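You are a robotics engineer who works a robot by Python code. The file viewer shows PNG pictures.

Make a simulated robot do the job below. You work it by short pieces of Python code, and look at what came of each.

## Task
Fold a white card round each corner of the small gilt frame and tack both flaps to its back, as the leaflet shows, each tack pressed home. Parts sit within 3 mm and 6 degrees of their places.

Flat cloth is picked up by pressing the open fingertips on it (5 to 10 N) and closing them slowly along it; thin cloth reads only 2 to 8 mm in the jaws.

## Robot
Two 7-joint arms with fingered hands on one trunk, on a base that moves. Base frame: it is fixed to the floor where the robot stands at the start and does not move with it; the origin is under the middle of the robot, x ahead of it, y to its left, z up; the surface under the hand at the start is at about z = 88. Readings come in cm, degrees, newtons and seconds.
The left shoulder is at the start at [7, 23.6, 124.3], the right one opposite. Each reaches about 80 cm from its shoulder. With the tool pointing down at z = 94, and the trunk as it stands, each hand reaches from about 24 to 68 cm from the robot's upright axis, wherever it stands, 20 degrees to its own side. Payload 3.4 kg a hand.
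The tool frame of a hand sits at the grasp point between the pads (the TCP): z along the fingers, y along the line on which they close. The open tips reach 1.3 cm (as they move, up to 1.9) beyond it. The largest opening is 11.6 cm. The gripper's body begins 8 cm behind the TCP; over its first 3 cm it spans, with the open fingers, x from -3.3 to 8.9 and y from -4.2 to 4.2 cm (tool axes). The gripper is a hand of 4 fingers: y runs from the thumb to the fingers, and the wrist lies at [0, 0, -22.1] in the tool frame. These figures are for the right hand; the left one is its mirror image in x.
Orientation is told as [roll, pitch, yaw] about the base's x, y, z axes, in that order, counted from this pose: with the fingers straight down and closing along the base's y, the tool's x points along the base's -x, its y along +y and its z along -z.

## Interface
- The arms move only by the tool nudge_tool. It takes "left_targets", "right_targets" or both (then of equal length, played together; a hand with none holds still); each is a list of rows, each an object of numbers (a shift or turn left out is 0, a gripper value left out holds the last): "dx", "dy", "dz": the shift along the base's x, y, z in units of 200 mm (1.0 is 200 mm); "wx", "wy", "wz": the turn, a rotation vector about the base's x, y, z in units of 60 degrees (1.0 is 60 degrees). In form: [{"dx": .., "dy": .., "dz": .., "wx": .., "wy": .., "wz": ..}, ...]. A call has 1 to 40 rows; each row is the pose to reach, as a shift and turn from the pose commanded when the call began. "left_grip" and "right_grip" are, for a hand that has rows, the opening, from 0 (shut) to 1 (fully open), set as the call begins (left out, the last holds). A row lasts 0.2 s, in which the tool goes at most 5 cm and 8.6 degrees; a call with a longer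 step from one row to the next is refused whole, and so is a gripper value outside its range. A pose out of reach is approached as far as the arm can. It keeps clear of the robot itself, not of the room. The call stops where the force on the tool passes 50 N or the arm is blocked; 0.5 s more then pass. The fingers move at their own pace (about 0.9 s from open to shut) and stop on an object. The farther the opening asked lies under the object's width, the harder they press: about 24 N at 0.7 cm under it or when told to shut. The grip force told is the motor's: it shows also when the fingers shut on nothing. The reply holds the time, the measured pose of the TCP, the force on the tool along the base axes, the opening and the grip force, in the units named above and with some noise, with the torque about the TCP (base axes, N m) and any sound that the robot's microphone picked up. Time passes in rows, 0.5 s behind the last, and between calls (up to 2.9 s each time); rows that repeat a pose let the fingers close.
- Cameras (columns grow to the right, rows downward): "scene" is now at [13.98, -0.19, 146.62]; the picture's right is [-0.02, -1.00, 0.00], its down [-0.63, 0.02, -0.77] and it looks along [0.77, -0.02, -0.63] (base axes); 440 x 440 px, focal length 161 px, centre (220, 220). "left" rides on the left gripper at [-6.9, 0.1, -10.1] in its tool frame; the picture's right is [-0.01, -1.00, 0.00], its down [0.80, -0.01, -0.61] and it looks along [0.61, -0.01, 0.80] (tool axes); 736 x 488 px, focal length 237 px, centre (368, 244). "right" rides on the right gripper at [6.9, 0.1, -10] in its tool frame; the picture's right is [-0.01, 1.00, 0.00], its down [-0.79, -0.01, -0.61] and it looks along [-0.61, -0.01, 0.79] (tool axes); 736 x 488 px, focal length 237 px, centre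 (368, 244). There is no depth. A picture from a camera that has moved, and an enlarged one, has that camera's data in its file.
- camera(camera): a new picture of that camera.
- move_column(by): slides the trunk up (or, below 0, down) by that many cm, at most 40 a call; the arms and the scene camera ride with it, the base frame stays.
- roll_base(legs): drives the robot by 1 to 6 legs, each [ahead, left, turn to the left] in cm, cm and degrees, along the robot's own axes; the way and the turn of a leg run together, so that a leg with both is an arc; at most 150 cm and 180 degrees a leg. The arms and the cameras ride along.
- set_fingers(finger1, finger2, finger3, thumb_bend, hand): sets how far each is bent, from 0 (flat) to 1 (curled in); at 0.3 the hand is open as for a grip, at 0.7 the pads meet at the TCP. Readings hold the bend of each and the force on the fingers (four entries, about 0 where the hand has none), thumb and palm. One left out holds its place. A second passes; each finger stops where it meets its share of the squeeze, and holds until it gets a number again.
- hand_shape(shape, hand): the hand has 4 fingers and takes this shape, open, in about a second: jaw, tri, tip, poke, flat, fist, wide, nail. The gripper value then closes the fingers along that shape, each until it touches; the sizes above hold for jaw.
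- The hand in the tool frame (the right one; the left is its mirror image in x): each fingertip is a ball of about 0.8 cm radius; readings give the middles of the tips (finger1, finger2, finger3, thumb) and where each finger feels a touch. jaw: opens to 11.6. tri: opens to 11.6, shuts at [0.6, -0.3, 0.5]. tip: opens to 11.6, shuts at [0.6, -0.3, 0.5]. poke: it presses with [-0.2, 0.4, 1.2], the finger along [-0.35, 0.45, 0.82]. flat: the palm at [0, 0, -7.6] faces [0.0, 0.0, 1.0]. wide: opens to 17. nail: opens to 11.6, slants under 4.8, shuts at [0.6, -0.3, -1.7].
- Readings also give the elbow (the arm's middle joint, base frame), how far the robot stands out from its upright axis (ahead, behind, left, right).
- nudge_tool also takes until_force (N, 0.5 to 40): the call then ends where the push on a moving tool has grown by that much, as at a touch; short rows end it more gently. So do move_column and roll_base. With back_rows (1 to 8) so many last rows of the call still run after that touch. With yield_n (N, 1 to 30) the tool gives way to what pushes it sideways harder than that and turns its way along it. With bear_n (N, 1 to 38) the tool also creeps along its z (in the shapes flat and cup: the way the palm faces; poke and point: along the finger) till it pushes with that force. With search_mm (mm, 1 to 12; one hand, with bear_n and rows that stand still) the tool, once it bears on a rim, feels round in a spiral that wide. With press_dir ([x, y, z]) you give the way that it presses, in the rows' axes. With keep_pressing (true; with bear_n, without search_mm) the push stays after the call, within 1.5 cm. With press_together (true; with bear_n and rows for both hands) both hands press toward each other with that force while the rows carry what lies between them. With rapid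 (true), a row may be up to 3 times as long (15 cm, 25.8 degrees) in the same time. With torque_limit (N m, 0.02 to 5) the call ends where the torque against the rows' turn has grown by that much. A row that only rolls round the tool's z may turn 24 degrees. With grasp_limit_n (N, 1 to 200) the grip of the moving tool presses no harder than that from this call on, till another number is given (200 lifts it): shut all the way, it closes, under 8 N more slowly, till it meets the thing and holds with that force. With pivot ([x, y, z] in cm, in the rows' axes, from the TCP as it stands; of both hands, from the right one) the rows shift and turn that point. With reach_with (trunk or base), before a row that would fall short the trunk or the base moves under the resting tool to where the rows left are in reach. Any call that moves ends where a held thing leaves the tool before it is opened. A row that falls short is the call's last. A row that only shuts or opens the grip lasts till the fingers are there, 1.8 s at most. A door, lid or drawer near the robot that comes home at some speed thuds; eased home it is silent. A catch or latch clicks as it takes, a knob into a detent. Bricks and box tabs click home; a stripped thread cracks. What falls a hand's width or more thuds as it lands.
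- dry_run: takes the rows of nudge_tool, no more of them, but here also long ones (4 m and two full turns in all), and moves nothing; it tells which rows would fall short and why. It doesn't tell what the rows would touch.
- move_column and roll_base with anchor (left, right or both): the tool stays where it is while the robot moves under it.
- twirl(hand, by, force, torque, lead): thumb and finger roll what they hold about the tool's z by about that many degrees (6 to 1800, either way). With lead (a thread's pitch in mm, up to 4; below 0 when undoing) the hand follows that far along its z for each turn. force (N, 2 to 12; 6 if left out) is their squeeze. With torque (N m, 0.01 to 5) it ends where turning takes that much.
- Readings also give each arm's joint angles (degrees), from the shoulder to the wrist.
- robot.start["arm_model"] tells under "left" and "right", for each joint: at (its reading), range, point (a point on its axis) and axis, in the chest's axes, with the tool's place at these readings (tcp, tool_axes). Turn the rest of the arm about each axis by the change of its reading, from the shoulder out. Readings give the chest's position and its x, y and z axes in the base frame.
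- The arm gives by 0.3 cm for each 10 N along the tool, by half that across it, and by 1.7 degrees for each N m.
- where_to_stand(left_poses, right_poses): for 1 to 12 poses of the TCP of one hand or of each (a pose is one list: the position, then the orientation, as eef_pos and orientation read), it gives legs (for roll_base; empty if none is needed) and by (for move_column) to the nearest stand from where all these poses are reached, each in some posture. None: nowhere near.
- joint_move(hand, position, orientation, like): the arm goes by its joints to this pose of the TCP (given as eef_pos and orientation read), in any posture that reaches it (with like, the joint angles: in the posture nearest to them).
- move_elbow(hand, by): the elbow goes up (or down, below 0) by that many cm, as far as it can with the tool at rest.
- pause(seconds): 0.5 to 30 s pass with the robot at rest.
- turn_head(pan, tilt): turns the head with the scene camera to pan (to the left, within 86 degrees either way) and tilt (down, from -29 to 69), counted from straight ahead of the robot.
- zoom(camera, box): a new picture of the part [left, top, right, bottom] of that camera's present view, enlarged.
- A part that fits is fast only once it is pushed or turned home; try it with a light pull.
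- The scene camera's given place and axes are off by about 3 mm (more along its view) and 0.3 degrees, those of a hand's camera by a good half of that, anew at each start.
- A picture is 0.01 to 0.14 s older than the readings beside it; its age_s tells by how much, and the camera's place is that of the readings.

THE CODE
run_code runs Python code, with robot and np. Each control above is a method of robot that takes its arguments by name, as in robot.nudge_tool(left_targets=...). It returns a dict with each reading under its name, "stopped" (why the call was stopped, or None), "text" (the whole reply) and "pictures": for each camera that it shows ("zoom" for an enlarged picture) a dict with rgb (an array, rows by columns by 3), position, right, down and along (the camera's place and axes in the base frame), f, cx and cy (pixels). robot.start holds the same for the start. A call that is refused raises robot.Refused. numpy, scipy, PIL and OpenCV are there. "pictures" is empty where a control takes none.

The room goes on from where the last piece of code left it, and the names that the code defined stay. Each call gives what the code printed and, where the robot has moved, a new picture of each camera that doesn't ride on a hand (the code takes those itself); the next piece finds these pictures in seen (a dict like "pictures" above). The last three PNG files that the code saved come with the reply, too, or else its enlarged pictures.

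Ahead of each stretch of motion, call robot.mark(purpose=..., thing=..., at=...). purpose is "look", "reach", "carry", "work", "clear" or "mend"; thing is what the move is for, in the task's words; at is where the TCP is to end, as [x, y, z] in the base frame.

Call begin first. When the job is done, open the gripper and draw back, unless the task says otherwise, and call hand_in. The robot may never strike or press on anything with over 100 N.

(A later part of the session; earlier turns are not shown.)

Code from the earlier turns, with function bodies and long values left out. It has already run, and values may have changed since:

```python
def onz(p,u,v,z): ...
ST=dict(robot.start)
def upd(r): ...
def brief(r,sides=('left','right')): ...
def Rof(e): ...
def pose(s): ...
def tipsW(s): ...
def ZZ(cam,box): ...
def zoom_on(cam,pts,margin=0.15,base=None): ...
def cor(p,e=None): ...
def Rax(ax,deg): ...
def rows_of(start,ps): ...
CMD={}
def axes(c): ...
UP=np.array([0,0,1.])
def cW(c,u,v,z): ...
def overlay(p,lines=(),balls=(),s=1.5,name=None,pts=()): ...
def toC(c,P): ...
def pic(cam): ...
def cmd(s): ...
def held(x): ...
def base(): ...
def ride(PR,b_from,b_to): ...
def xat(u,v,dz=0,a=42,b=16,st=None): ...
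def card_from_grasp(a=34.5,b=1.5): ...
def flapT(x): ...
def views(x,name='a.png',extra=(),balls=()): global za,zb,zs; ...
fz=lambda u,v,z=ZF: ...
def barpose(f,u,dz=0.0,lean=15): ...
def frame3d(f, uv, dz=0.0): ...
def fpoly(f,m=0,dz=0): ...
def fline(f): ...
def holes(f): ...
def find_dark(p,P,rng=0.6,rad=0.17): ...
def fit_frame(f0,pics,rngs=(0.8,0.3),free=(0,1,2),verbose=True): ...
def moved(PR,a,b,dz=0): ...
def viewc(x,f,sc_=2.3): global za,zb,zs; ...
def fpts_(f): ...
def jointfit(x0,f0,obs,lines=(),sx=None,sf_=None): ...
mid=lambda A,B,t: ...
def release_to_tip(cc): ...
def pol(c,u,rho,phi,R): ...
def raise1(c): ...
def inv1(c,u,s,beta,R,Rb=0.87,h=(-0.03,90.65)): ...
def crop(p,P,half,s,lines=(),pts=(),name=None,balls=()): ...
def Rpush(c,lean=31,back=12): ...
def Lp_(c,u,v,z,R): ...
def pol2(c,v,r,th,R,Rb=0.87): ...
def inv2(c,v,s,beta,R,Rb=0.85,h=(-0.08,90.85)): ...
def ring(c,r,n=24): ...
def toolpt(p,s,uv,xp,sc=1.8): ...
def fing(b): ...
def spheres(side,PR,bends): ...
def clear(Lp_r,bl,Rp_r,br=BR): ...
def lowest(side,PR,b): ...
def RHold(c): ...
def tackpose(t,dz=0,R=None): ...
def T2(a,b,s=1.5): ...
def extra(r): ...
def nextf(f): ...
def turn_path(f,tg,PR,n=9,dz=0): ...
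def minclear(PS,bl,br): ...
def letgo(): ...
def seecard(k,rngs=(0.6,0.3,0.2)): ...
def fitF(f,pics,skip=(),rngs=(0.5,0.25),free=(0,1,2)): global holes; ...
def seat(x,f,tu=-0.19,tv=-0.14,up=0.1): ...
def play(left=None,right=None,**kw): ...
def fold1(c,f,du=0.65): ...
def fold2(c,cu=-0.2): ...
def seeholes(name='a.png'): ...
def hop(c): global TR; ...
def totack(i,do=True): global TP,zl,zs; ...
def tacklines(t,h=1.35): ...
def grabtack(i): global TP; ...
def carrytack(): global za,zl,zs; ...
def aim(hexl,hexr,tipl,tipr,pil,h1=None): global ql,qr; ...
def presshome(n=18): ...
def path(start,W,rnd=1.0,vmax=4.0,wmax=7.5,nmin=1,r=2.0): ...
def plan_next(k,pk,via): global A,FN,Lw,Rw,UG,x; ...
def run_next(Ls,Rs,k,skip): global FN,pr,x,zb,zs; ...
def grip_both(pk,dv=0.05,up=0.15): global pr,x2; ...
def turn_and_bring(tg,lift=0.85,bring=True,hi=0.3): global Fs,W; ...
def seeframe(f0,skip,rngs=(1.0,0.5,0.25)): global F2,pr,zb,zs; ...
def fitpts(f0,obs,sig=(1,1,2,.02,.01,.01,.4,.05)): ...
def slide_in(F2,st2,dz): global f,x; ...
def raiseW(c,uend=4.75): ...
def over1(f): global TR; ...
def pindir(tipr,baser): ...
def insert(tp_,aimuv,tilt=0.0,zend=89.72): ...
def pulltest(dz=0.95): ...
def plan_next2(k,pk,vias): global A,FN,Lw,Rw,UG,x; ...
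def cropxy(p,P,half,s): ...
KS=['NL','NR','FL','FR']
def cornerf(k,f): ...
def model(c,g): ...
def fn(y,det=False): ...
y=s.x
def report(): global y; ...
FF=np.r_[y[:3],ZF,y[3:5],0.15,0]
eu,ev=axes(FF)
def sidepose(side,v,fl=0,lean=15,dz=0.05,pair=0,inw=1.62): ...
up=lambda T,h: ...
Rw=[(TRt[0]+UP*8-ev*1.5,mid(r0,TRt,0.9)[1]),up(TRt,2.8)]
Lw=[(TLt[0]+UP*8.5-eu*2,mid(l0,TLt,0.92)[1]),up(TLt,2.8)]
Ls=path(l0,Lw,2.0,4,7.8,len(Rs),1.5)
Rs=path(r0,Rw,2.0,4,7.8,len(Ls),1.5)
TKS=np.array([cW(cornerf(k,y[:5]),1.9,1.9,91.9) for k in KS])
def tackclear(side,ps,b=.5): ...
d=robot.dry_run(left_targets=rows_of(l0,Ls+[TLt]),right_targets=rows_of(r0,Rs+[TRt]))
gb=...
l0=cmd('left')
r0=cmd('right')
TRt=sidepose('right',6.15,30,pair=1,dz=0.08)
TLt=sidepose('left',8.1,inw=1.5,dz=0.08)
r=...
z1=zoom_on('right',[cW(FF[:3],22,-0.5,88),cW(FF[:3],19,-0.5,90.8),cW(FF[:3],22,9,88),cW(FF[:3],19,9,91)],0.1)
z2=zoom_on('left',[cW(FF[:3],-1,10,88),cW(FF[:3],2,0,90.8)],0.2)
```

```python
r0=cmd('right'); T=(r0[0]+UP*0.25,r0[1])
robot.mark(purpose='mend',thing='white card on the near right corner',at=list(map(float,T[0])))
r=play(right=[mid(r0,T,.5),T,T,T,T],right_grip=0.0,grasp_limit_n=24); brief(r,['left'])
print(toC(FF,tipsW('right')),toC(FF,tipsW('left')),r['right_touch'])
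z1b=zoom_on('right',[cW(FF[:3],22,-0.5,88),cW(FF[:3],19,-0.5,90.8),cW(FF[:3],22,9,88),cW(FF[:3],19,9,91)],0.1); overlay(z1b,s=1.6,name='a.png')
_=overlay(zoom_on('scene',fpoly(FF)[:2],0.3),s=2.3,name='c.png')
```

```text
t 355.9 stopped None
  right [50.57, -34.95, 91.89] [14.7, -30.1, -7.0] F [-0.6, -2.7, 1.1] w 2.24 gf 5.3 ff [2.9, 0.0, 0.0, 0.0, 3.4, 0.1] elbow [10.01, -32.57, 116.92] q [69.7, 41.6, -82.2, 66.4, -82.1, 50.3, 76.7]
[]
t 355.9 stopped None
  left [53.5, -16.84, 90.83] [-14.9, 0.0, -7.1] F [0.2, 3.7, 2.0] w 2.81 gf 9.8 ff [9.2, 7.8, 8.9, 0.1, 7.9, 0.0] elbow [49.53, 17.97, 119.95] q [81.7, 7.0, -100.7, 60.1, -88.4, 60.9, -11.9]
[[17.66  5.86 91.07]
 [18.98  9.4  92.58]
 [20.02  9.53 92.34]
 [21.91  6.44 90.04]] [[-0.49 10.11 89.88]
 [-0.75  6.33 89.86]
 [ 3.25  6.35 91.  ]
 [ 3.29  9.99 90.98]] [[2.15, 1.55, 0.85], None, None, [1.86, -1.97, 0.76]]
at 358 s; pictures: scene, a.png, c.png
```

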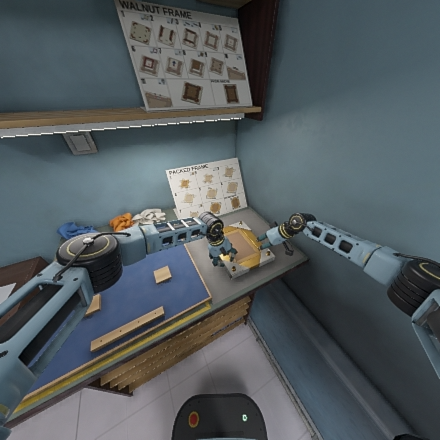

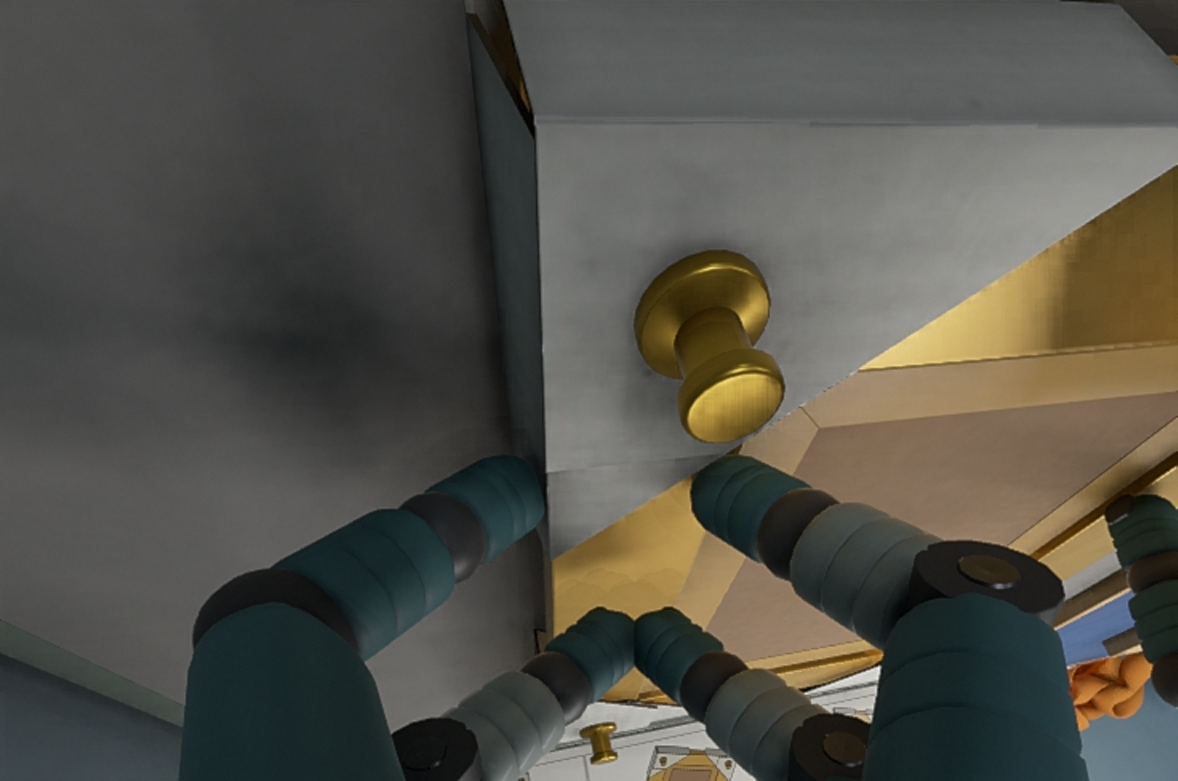

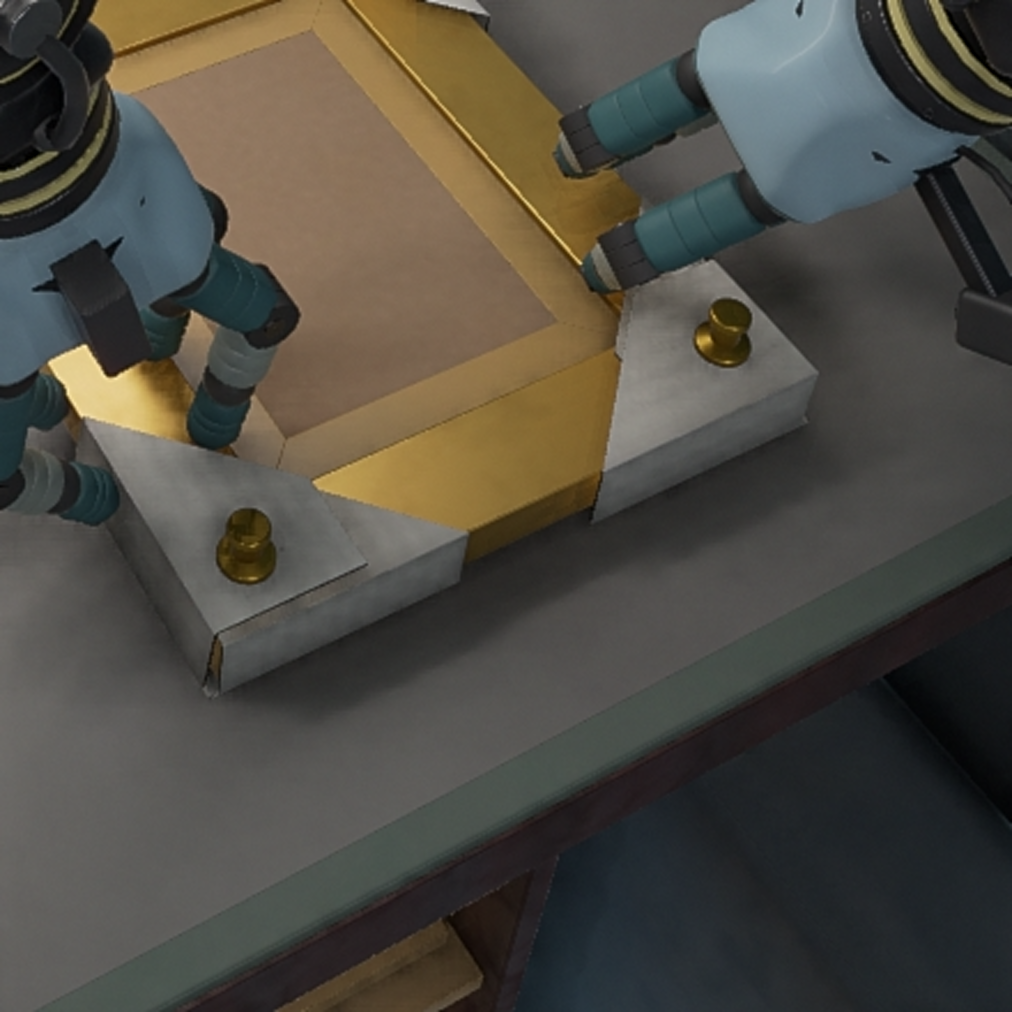

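```python
eu,ev=axes(FF); Wd=FF[4]
r0=cmd('right'); RP=TRt[1]; TH=np.array([1.9,-5.15,0.5])
def thumbat(out,v,z,R=None):
    R=RP if R is None else R; return cW(FF[:3],FF[4]+out,v,z)-R@TH,R
A1=thumbat(1.55,5.6,89.1)
print(toC(FF,np.array([A1[0]+A1[1]@np.array([a,b*5.15,.5]) for a,b in ((1.9,1),(-1.9,1),(-1.9,-1),(1.9,-1))])))
Rs=[r0,r0,(mid(r0,A1,0.3)[0]+UP*0.2,RP),(mid(r0,A1,0.7)[0]+UP*0.15,RP),A1]
print(minclear({'left':[pose('left')]*5,'right':Rs},ST['left_bend'],[.41]*4),tackclear('right',Rs,.41))
robot.mark(purpose='mend',thing='white card on the near right corner',at=list(map(float,thumbat(0.7,5.6,89.1)[0])))
r=play(right=Rs,right_grip=0.75); tw=toC(FF,tipsW('right')); print(tw,r['right_fingertips'],r['left_wrist_force'])
_=overlay(zoom_on('right',[cW(FF[:3],22,-0.5,88),cW(FF[:3],19,-0.5,90.8),cW(FF[:3],22,9,88),cW(FF[:3],19,9,91)],0.1),s=1.6,name='a.png')
```

```text
[[12.62  4.27 91.41]
 [12.62  7.56 93.31]
 [22.57  8.89 91.  ]
 [22.57  5.6  89.1 ]]
(np.float64(6.94), 'f3p', 'f2d') [2.7, 2.7, 3.1, 3.1, 2.5]
t 360.2 stopped None
  right [49.56, -33.1, 91.72] [14.6, -30.1, -7.1] F [0.1, -0.1, 0.1] w 8.66 gf 0.0 ff [0.1, 0.1, 0.1, 0.0, 0.0, 0.0] elbow [8.55, -32.9, 117.23] q [69.5, 44.6, -83.7, 74.1, -85.3, 48.3, 82.7]
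[]
[[12.67  4.35 91.52]
 [12.58  7.55 93.36]
 [22.57  8.87 91.1 ]
 [22.61  5.73 89.33]] [[1.82, 5.13, 0.48], [-1.87, 5.2, 0.52], [-1.86, -5.12, 0.52], [1.74, -5.14, 0.47]] [-0.5, 2.8, 3.2]
at 360 s; pictures: scene, a.png
```

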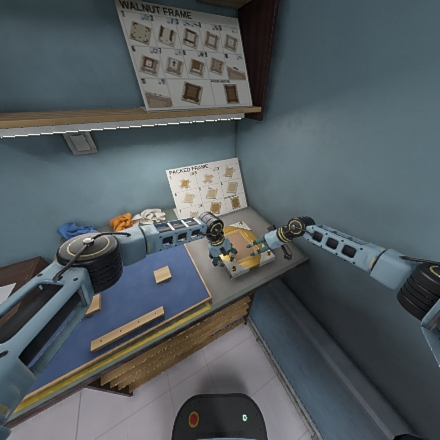

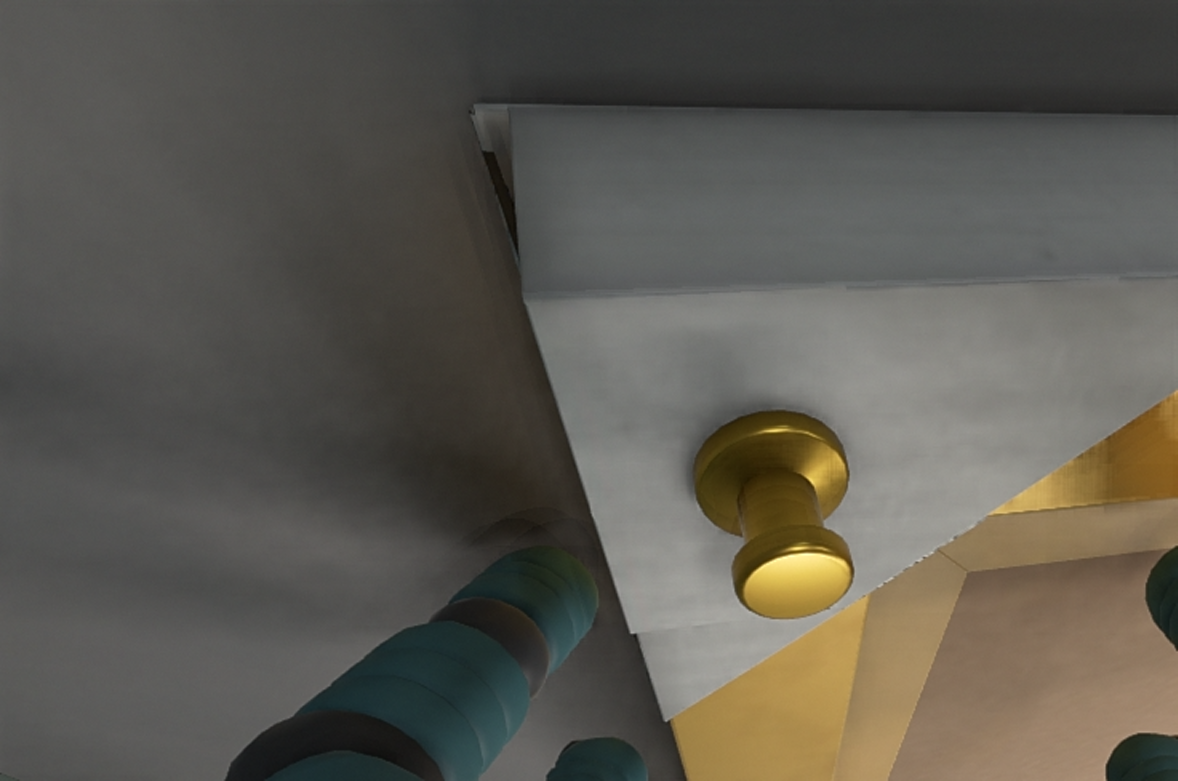

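```python
r0=cmd('right')
Rs=[(r0[0]-eu*a-UP*b,r0[1]) for a,b in ((0.3,0.25),(0.55,0.28),(0.75,0.28),(0.92,0.28),(1.08,0.28),(1.22,0.28),(1.35,0.28))]
r=play(right=Rs,until_force=6); print(toC(FF,tipsW('right')),r['right_touch'],r['left_wrist_force'],toC(FF,tipsW('left')))
_=overlay(zoom_on('right',[cW(FF[:3],22,-0.5,88),cW(FF[:3],19,-0.5,90.8),cW(FF[:3],22,9,88),cW(FF[:3],19,9,91)],0.1),s=1.6,name='a.png')
_=overlay(zoom_on('left',[cW(FF[:3],-1,10,88),cW(FF[:3],2,0,90.8)],0.2),s=1.6,name='b.png')
_=overlay(zoom_on('scene',fpoly(FF)[:2],0.3),s=2.3,name='c.png')
```

```text
t 362.5 stopped stopped in row 7 (right hand): the force on the tool changed by as much as was asked; the commanded pose now lies on the row's line, as far along as the tool got
  right [49.47, -32.18, 91.36] [14.1, -30.1, -6.8] F [-0.4, -5.3, -0.6] w 8.65 gf 0.0 ff [0.0, 0.0, 0.1, 0.0, 5.2, 0.0] elbow [8.59, -32.8, 117.25] q [69.6, 44.9, -84.5, 76.3, -87.4, 47.5, 85.5]
["stopped in row 7 (right hand): the force on the tool changed by as much as was asked; the commanded pose now lies on the row's line, as far along as the tool got"]
[[11.77  4.14 91.13]
 [11.67  7.34 92.96]
 [21.77  8.68 90.77]
 [21.86  5.38 88.97]] [None, None, None, [1.91, -4.66, 0.6]] [0.2, 4.9, 1.0] [[-0.49 10.14 89.91]
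 [-0.76  6.36 89.89]
 [ 3.24  6.37 91.03]
 [ 3.29 10.01 91.01]]
at 363 s; pictures: scene, a.png, b.png, c.png
```

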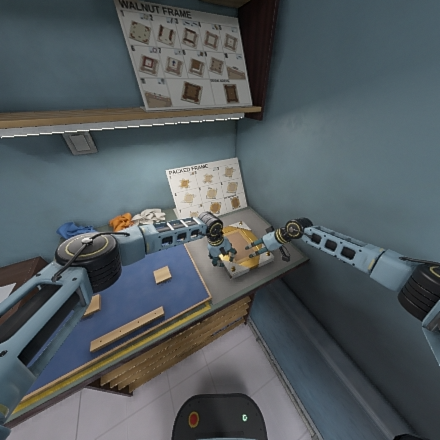

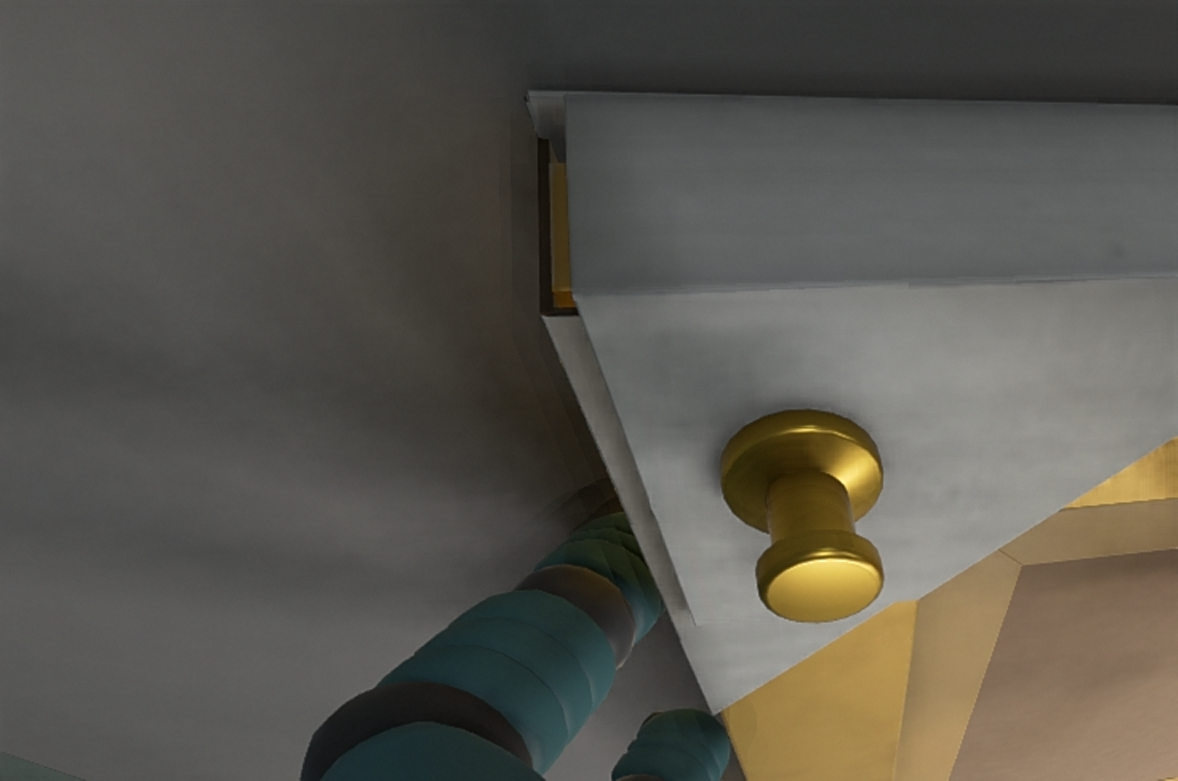

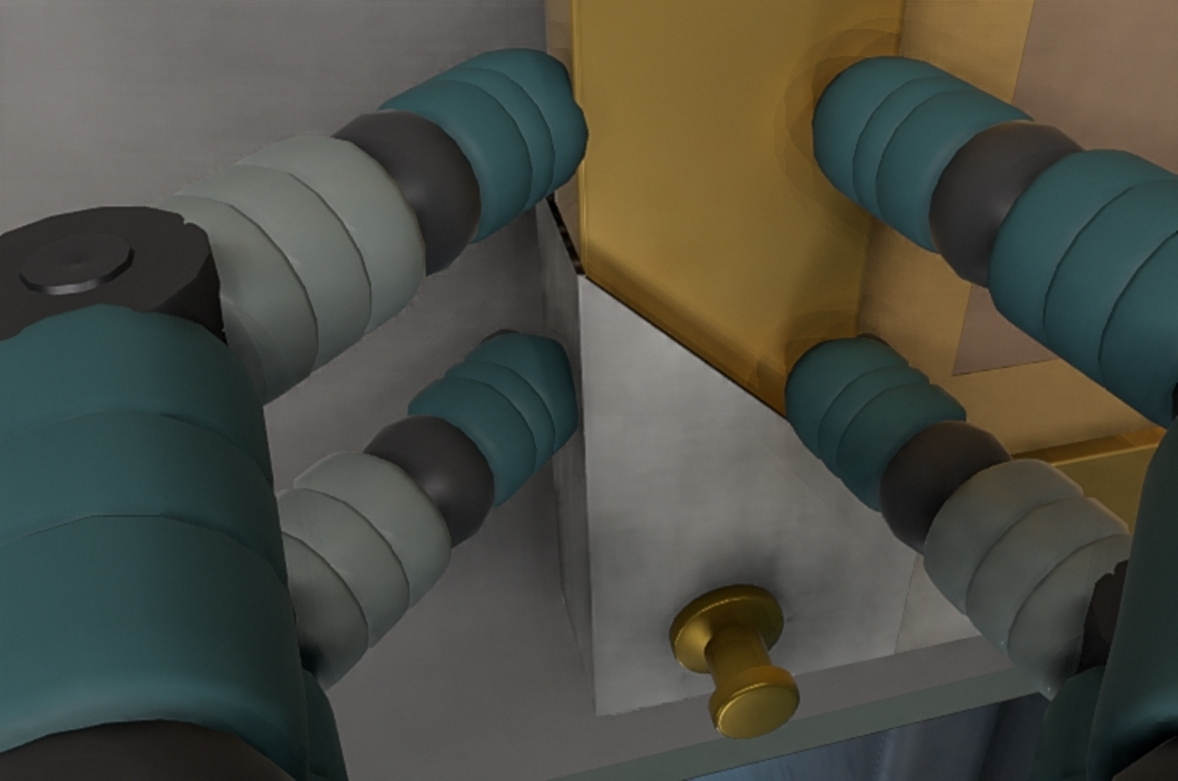

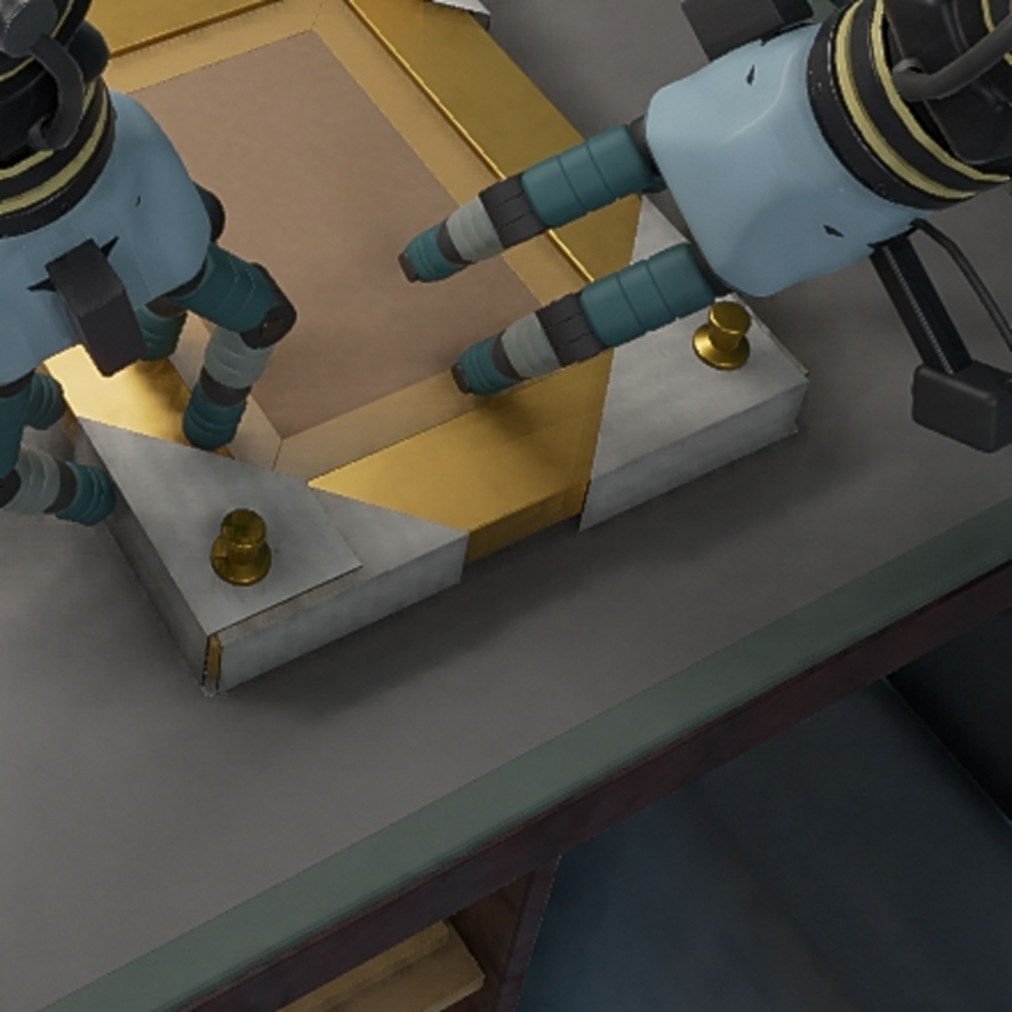

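```python
z=ZZ('scene',[200,280,360,440]); overlay(z,s=2.0,name='a.png')
print(where:=robot.where_to_stand(right_poses=[list(map(float,thumbat(0.7,20.6,89.0)[0]))+[14.6,-30.1,-7.1]])['text'])
def sh(b,side):
    a=np.radians(b[2]); s=1 if side=='left' else -1
    return np.array([b[0]+7*np.cos(a)-s*23.6*np.sin(a),b[1]+7*np.sin(a)+s*23.6*np.cos(a),124.2])
def leftpress(v,z,fl=15,lean=28,inw=1.7,half=3.7):
    eu,ev=axes(FF); R=Rax(eu,fl)@Rax(ev,-lean)@Rof([0,0,FF[2]]); return cW(FF[:3],inw,v,z)-R@np.array([1.9,half,0.5]),R
for b in ((7.63,15.98,-32.5),(7.63,10,-20.5),(7.63,12,-18.5)):
    T=thumbat(1.6,20.6,89.0); L_=leftpress(16,91.2)
    print(b,np.linalg.norm(T[0]-22.1*T[1][:,2]-sh(b,'right')).round(1),np.linalg.norm(L_[0]-22.1*L_[1][:,2]-sh(b,'left')).round(1))
zw=z
```

```text
legs: [[15.0, 0.0, 0.0]]
by: -10.0
(7.63, 15.98, -32.5) 62.7 54.7
(7.63, 10, -20.5) 55.2 55.2
(7.63, 12, -18.5) 55.4 57.5
at 363 s; pictures: scene, a.png
```

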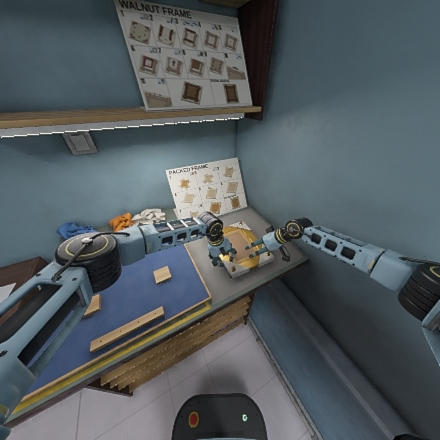

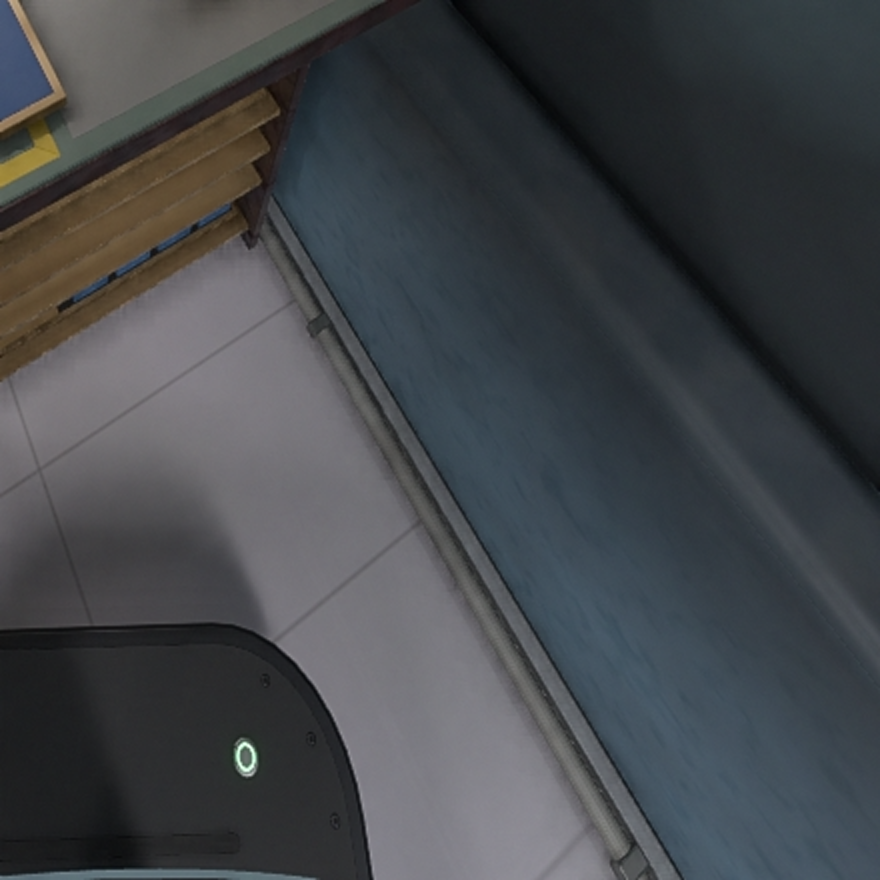

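```python
q=cor(zw); print([onz(q,u/2,v/2,z_).round(1) for u,v in ((275,197),(680,880)) for z_ in (5,10)])
b0=np.array(ST['robot x, y, heading']); b1=np.array([7.63,10.0,-20.5])
def ride(T,a,b):
    Rz=Rax(UP,b[2]-a[2]); return np.r_[b[:2],0]+Rz@(T[0]-np.r_[a[:2],0]),Rz@T[1]
eu,ev=axes(FF); l0=cmd('left'); r0=cmd('right')
HR=thumbat(1.6,20.4,94.2); HL=leftpress(15.5,95.0)
PRr,PLl=ride(HR,b1,b0),ride(HL,b1,b0); print(PRr[0],PLl[0])
R1=[(r0[0]+eu*0.4,r0[1]),(r0[0]+eu*1.0+UP*0.4,r0[1]),(r0[0]+eu*1.2+UP*2.5,r0[1])]
L1=[l0,(l0[0]+UP*0.3,l0[1]),(l0[0]+UP*2.3,l0[1])]
Rs=R1+path(R1[-1],[(r0[0]+eu*1.5+UP*4.8+ev*1,r0[1]),PRr],1.0,3,6,5,1.5); Ls=L1+path(L1[-1],[(l0[0]+UP*4.5,l0[1]),PLl],1.0,3,6,len(Rs)-3,1.5)
Rs+=[Rs[-1]]*(len(Ls)-len(Rs))
print(len(Ls),minclear({'left':Ls,'right':Rs},[.5]*4,[.41]*4),tackclear('right',Rs,.41),tackclear('left',Ls,.5))
mids=[b0+(b1-b0)*t for t in (0,.25,.5,.75,1)]
print('ride',tackclear('right',[ride(PRr,b0,b) for b in mids],.41),tackclear('left',[ride(PLl,b0,b) for b in mids]),'rightmost',min(float((lambda S,ra,na:(S[:,1]-ra).min())(*spheres('right',w,[.41]*4))) for w in Rs))
d=robot.dry_run(left_targets=rows_of(l0,Ls),right_targets=rows_of(r0,Rs)); print(d['text'].split('\n')[0])
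d2=robot.dry_run(left_targets=rows_of(l0,[Ls[3],Ls[-1],up(PLl,-4)]),right_targets=rows_of(r0,[Rs[3],Rs[-1],up(PRr,-5.3)])); print(d2['text'].split('\n')[0])
```

```text
[array([ 48.5, -40.2,   5. ]), array([ 47.5, -38.5,  10. ]), array([-17. , -32.4,   5. ]), array([-15.7, -30.9,  10. ])]
[ 53.64 -39.8   96.72] [ 53.81 -26.05  97.6 ]
10 (np.float64(3.61), 'thd', 'f1d') [1.9, 2.5, 3.0, 3.5, 5.2, 6.0, 7.0, 7.7, 7.7, 7.7] [3.4, 3.5, 3.7, 4.0, 4.0, 3.9, 4.4, 5.5, 6.8, 7.3]
ride [7.7, 8.0, 7.3, 5.4, 3.5] [7.3, 8.4, 7.6, 5.8, 4.6] rightmost -46.761220833976736
every row is in reach
every row is in reach
at 363 s; pictures: scene
```

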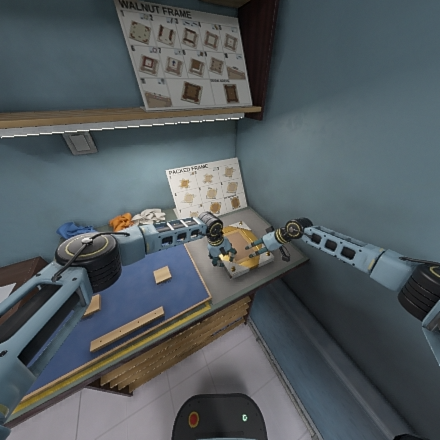

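```python
PRr=(PRr[0]+[0,1.5,0],PRr[1]); PLl=(PLl[0]+[0,2.0,0],PLl[1])
Rs=R1+path(R1[-1],[(r0[0]+eu*1.5+UP*4.8+ev*1,r0[1]),PRr],1.0,3,6,5,1.5); Ls=L1+path(L1[-1],[(l0[0]+UP*4.5,l0[1]),PLl],1.0,3,6,len(Rs)-3,1.5)
Rs+=[Rs[-1]]*(len(Ls)-len(Rs))
robot.mark(purpose='mend',thing='white card on the far right corner',at=list(map(float,HR[0])))
r=play(Ls,Rs,left_grip=0.5)
if not r['stopped']:
    r=upd(robot.roll_base(legs=[[2.7,-5.4,12.0]])); CMD.clear(); brief(r); print(r['robot x, y, heading'],extra(r))
    print(toC(FF,tipsW('right')),toC(FF,tipsW('left')))
    pr=pic('right'); pl=pic('left'); zs=zoom_on('scene',fpoly(FF),0.2)
    overlay(pr,fline(FF),s=1.6,name='a.png'); overlay(pl,fline(FF),s=1.6,name='b.png'); _=overlay(zs,fline(FF),s=2.2,name='c.png')
```

```text
t 365.1 stopped None
  left [53.92, -23.91, 97.88] [-27.8, -15.0, -19.1] F [0.2, -0.1, 0.4] w 5.72 gf 0.0 ff [0.0, 0.1, 0.1, 0.0, 0.1, 0.0] elbow [49.42, 17.86, 121.88] q [85.7, 6.5, -97.9, 64.0, -95.5, 49.4, -20.3]
  right [54.05, -38.31, 96.69] [15.4, -30.0, -19.2] F [-0.5, -0.2, 0.0] w 8.77 gf 0.1 ff [0.1, 0.1, 0.0, 0.0, 0.1, 0.0] elbow [12.71, -31.64, 119.17] q [75.9, 37.0, -81.8, 59.6, -86.1, 52.7, 89.8]
[]
t 366.7 stopped None
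  left [61.36, -19.64, 97.84] [-27.9, -15.2, -7.1] F [-0.5, -0.4, 1.0] w 5.72 gf 0.0 ff [0.0, 0.0, 0.0, 0.0, 0.0, 0.0] elbow [48.1, 20.47, 121.83] q [85.7, 6.5, -97.9, 64.0, -95.6, 49.3, -20.2]
  right [64.34, -33.39, 96.7] [15.5, -30.0, -7.5] F [0.0, -0.2, -0.3] w 8.77 gf 0.0 ff [0.1, 0.1, 0.0, 0.1, 0.0, 0.0] elbow [22.21, -35.61, 119.02] q [75.8, 37.0, -81.8, 59.6, -86.1, 52.7, 89.8]
[7.39, 10.02, -20.4] []
[[11.1  19.04 96.58]
 [11.03 22.25 98.4 ]
 [21.08 23.59 96.  ]
 [20.94 20.28 94.12]] [[-0.12 18.75 96.16]
 [-0.2  15.01 95.33]
 [ 6.36 14.2  98.53]
 [ 6.38 17.79 99.57]]
at 367 s; pictures: scene, a.png, b.png, c.png
```

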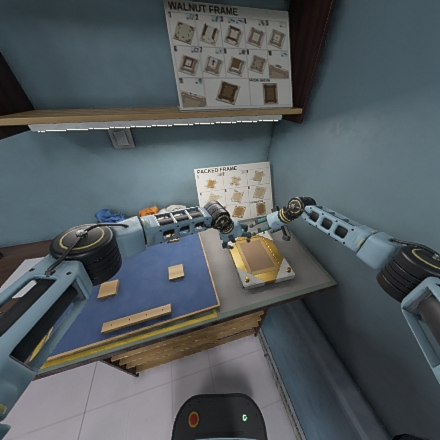

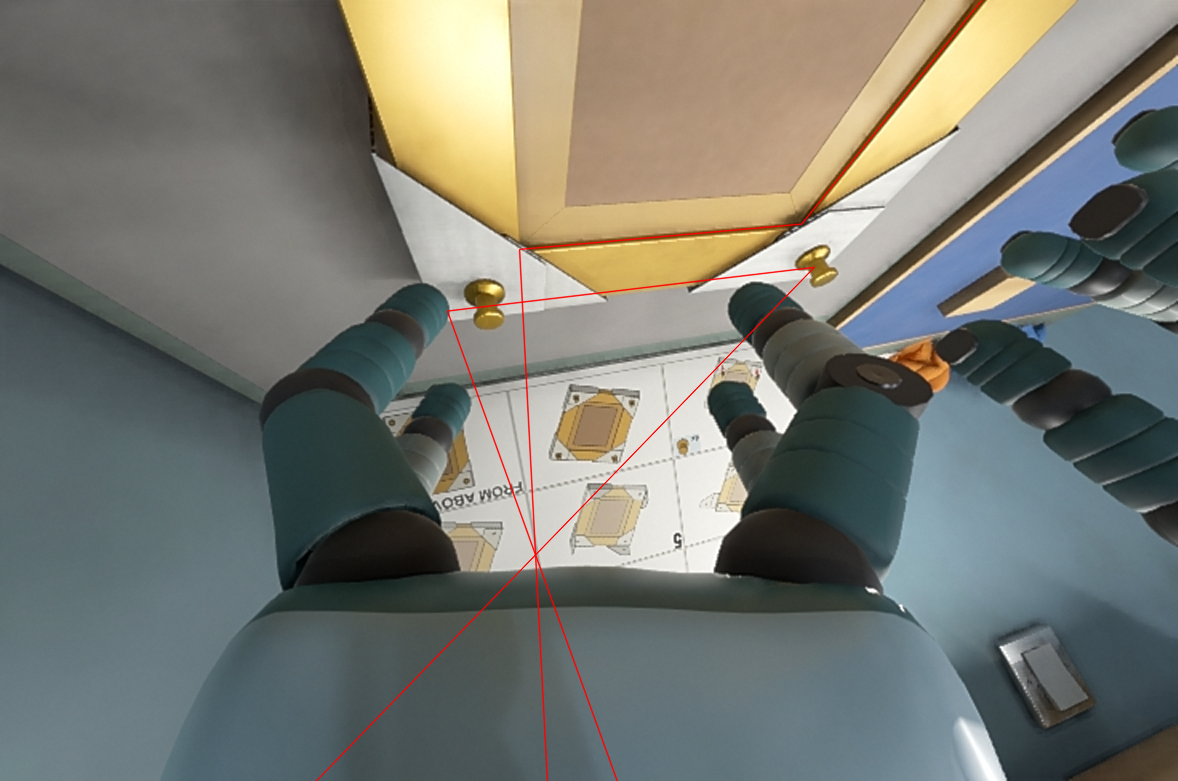

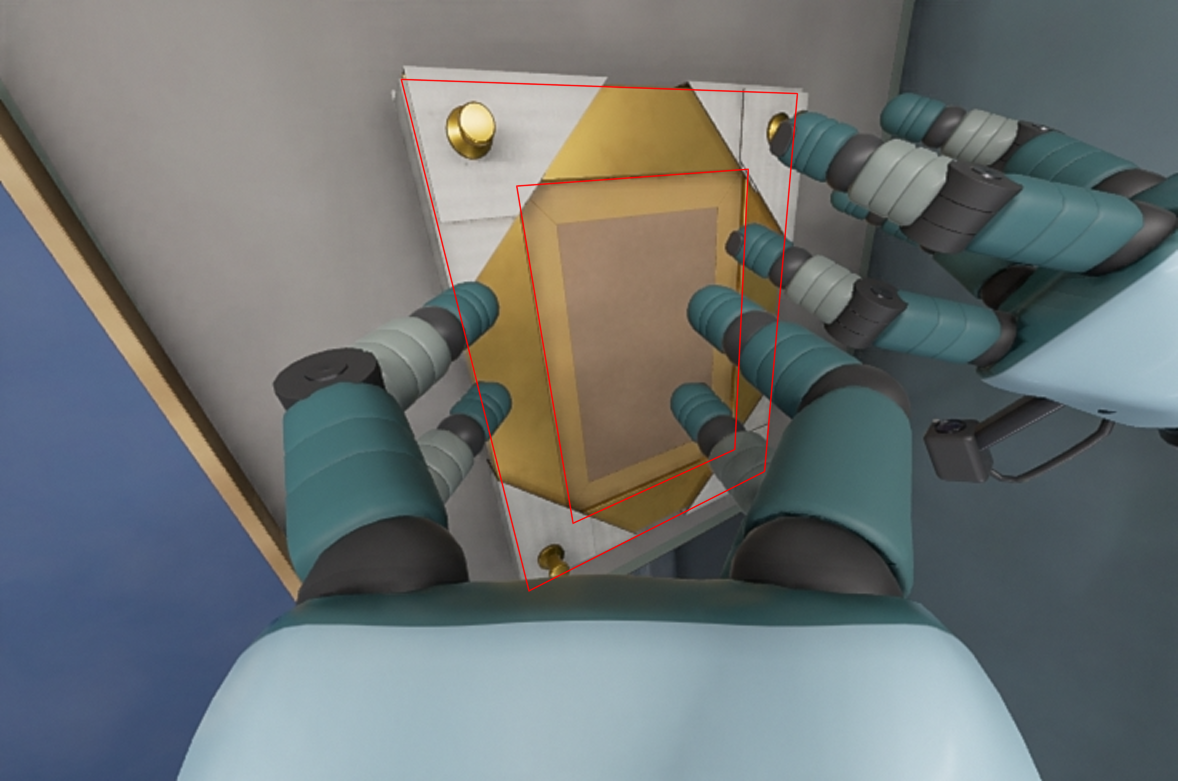

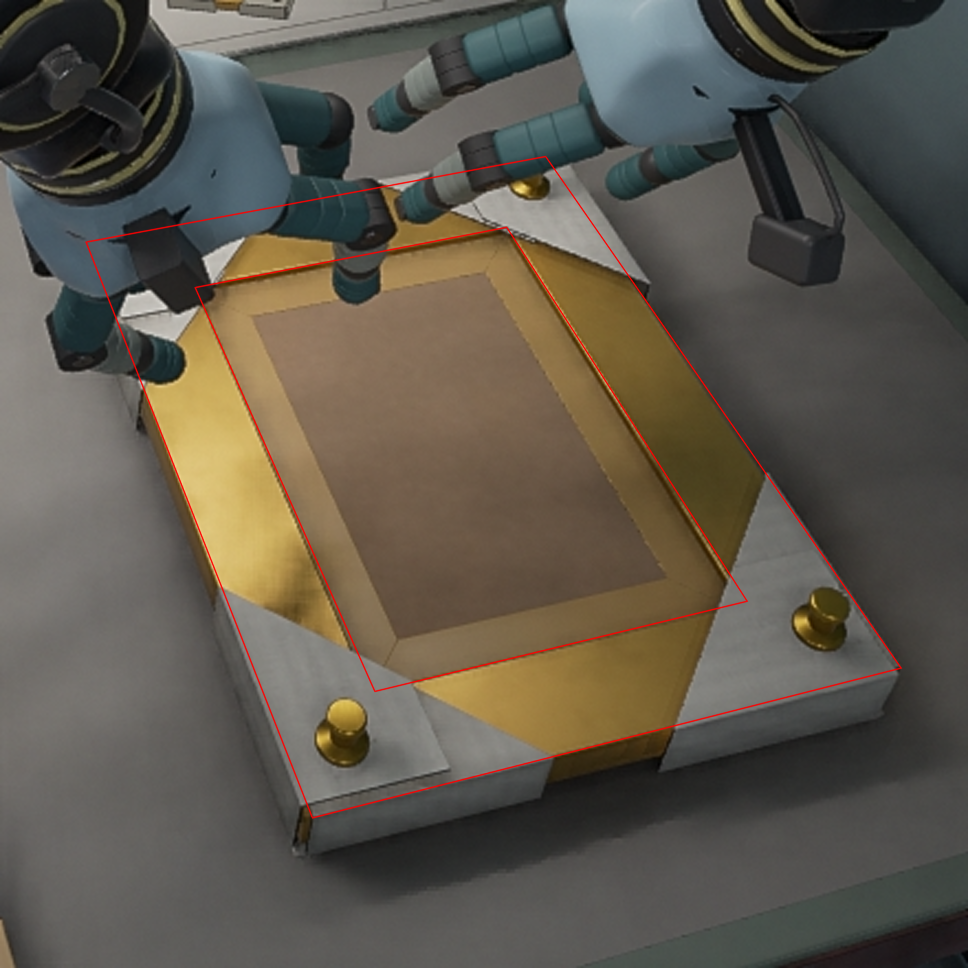

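```python
eu,ev=axes(FF); l0=cmd('left'); r0=cmd('right'); TH=np.array([1.8,-5.15,0.5])
A1=thumbat(1.75,20.7,89.1); P1=leftpress(15.2,91.65,inw=1.5)
Rs=path(r0,[thumbat(1.9,20.6,92.6),A1],1.0,2.0,6,4,1.5); Ls=path(l0,[P1],1.0,2.0,6,len(Rs),1.5)
print(len(Rs),len(Ls),minclear({'left':Ls,'right':Rs},[.5]*4,[.41]*4),tackclear('right',Rs,.41),tackclear('left',Ls,.5))
d=robot.dry_run(left_targets=rows_of(l0,Ls),right_targets=rows_of(r0,Rs)); print(d['text'].split('\n')[0])
if 'every row' in d['text']:
    robot.mark(purpose='mend',thing='white card on the far right corner',at=list(map(float,thumbat(0.7,20.7,89.0)[0])))
    r=play(Ls,Rs); print(toC(FF,tipsW('right')),toC(FF,tipsW('left')))
    if not r['stopped']:
        l0=cmd('left'); r=play(left=[(l0[0]-UP*a,l0[1]) for a in (0.35,0.6,0.8,1.0,1.15,1.3)],until_force=11); print(toC(FF,tipsW('left')),r['left_touch'])
    FRb=[cW(FF[:3],22,17,88),cW(FF[:3],18,17,90.8),cW(FF[:3],22,26,88),cW(FF[:3],18,26,92)]
    overlay(zoom_on('right',FRb,0.2),s=1.6,name='a.png'); _=overlay(pic('left'),fline(FF),s=1.6,name='b.png')
```

```text
5 5 (np.float64(4.23), 'thd', 'f1d') [2.5, 2.4, 2.0, 1.7, 1.8] [5.0, 4.4, 3.9, 3.6, 3.5]
every row is in reach
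t 368.2 stopped None
  left [61.03, -21.11, 94.35] [-27.9, -15.2, -7.0] F [1.1, 0.7, 0.4] w 5.72 gf 0.2 ff [0.0, 0.1, 0.0, 0.1, 0.0, 0.0] elbow [46.89, 18.12, 119.89] q [81.5, 1.2, -98.8, 55.8, -96.1, 46.3, -23.0]
  right [64.41, -35.18, 91.54] [15.0, -29.8, -7.1] F [0.1, -0.3, 0.2] w 8.77 gf 0.0 ff [0.0, 0.1, 0.0, 0.1, 0.0, 0.0] elbow [23.4, -34.04, 116.85] q [71.0, 32.6, -80.6, 49.0, -83.6, 49.5, 80.6]
[]
[[12.87 19.32 91.39]
 [12.78 22.53 93.2 ]
 [22.85 23.89 90.87]
 [22.73 20.58 89.  ]] [[ 1.37 18.6  92.67]
 [ 1.3  14.87 91.84]
 [ 7.86 14.06 95.04]
 [ 7.87 17.65 96.08]]
t 369.9 stopped stopped in row 6 (left hand): the force on the tool changed by as much as was asked; the commanded pose now lies on the row's line, as far along as the tool got
  left [61.03, -21.0, 93.9] [-27.1, -14.9, -7.2] F [-1.0, 1.2, 5.0] w 5.69 gf 0.0 ff [0.0, 6.0, 0.0, 0.0, 0.1, 0.0] elbow [46.46, 17.79, 119.4] q [80.8, 0.2, -98.7, 53.7, -95.4, 46.9, -24.4]
["stopped in row 6 (left hand): the force on the tool changed by as much as was asked; the commanded pose now lies on the row's line, as far along as the tool got"]
[[ 1.24 18.58 92.25]
 [ 1.43 14.97 91.48]
 [ 7.76 14.05 94.56]
 [ 7.79 17.64 95.57]] [None, [2.25, 3.92, 1.29], None, None]
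at 370 s; pictures: scene, a.png, b.png
```

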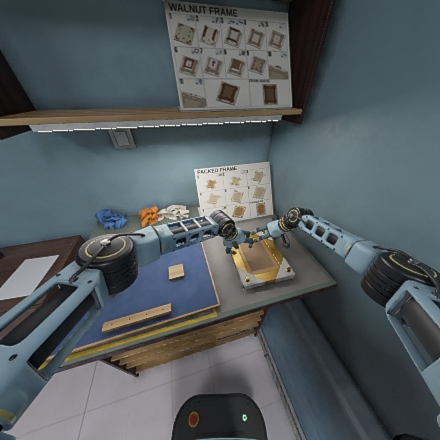

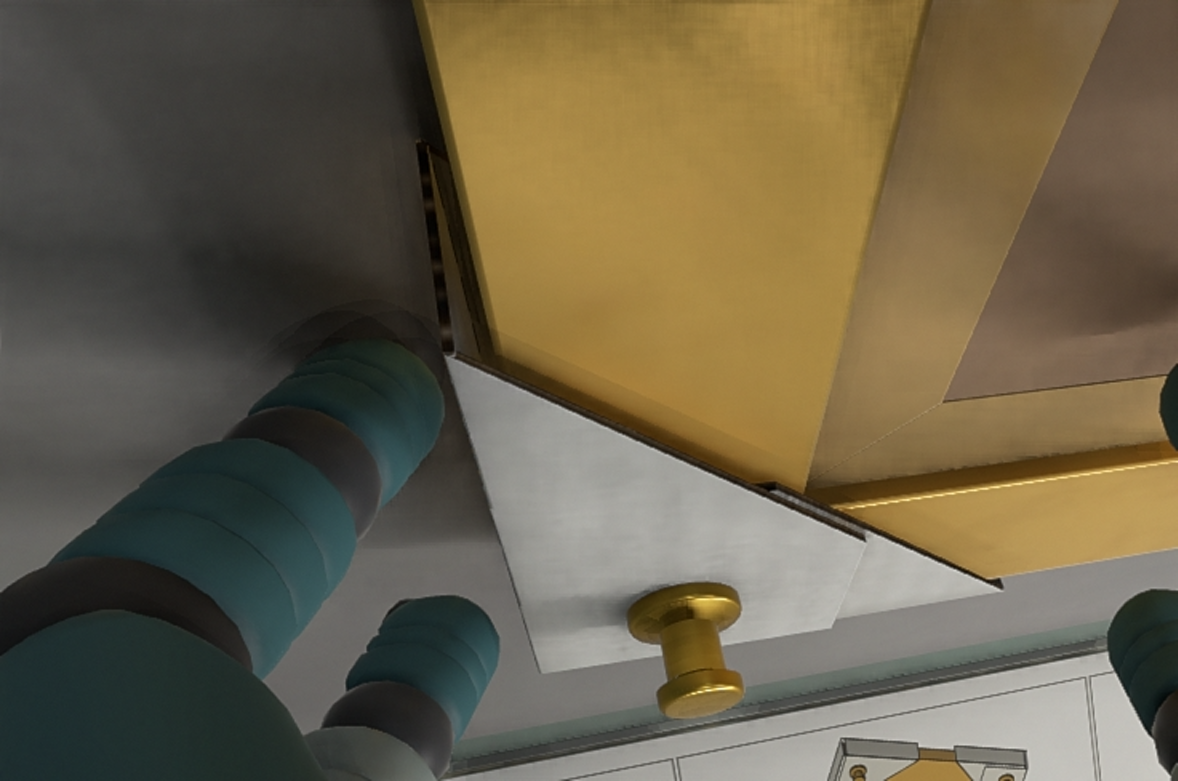

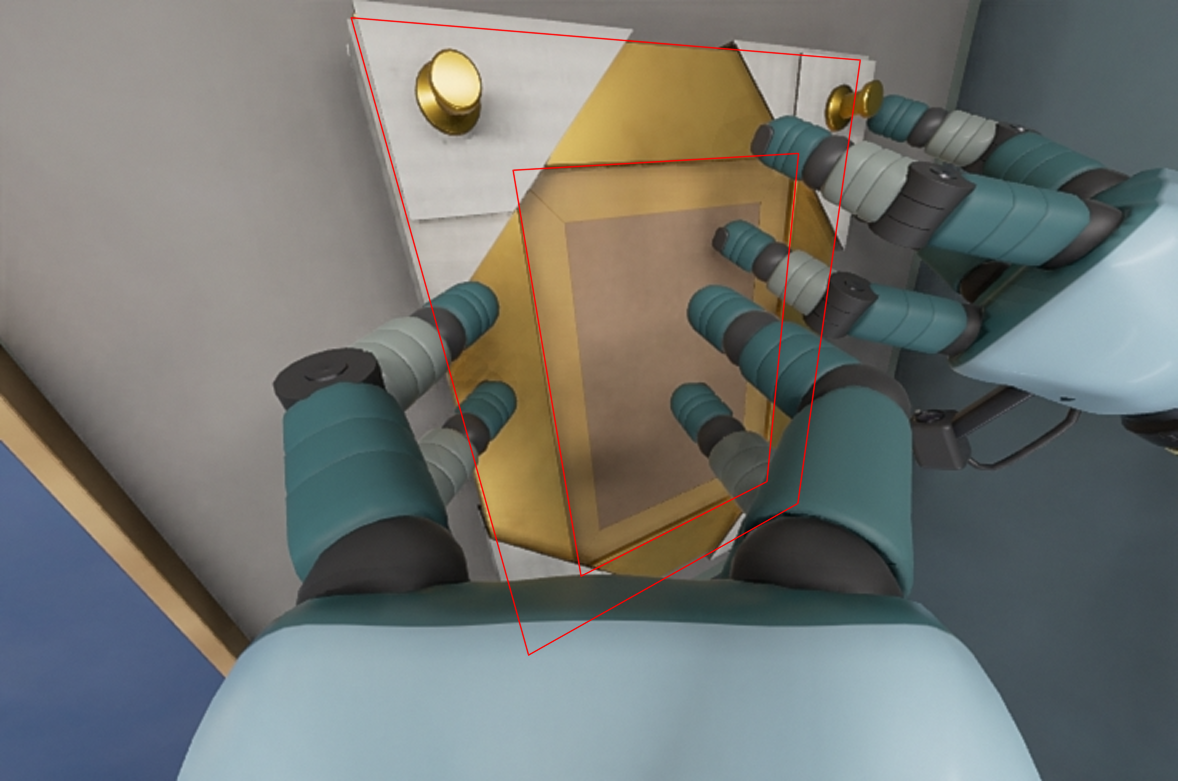

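```python
l0=cmd('left'); r=play(left=[(l0[0]-UP*0.5,l0[1])])
r0=cmd('right')
Rs=[(r0[0]-eu*a+UP*0.05,r0[1]) for a in (0.35,0.6,0.78,0.95,1.1,1.22,1.34,1.45)]
r=play(right=Rs,until_force=5); print(toC(FF,tipsW('right')),r['right_touch'],r['left_wrist_force'],toC(FF,tipsW('left')))
overlay(zoom_on('right',FRb,0.2),s=1.6,name='a.png'); _=overlay(pic('left'),fline(FF),s=1.6,name='b.png')
```

```text
t 370.8 stopped None
  left [61.13, -20.74, 93.8] [-27.1, -15.0, -7.2] F [1.0, 2.2, 13.9] w 5.66 gf 0.1 ff [0.0, 14.2, 0.1, 0.0, 0.0, 0.0] elbow [46.93, 17.64, 119.6] q [80.6, 0.1, -98.7, 53.5, -95.6, 46.6, -24.6]
[]
t 373.2 stopped stopped in row 8 (right hand): the force on the tool changed by as much as was asked; the commanded pose now lies on the row's line, as far along as the tool got
  right [64.64, -34.36, 91.52] [14.5, -30.0, -7.1] F [0.4, -2.9, 0.9] w 8.58 gf 0.1 ff [0.0, 0.0, 0.8, 0.0, 3.0, 0.0] elbow [23.76, -34.13, 116.66] q [71.2, 32.4, -81.6, 50.8, -85.2, 48.6, 83.6]
["stopped in row 8 (right hand): the force on the tool changed by as much as was asked; the commanded pose now lies on the row's line, as far along as the tool got"]
[[12.02 19.47 91.32]
 [11.94 22.67 93.15]
 [21.78 24.02 90.92]
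 [21.9  20.69 89.02]] [None, None, [-1.66, -4.52, 0.87], [1.89, -4.46, 0.57]] [-1.3, -3.5, 8.4] [[ 1.33 18.55 92.33]
 [ 1.16 14.91 91.29]
 [ 7.86 14.02 94.61]
 [ 7.89 17.61 95.62]]
at 373 s; pictures: scene, a.png, b.png
```

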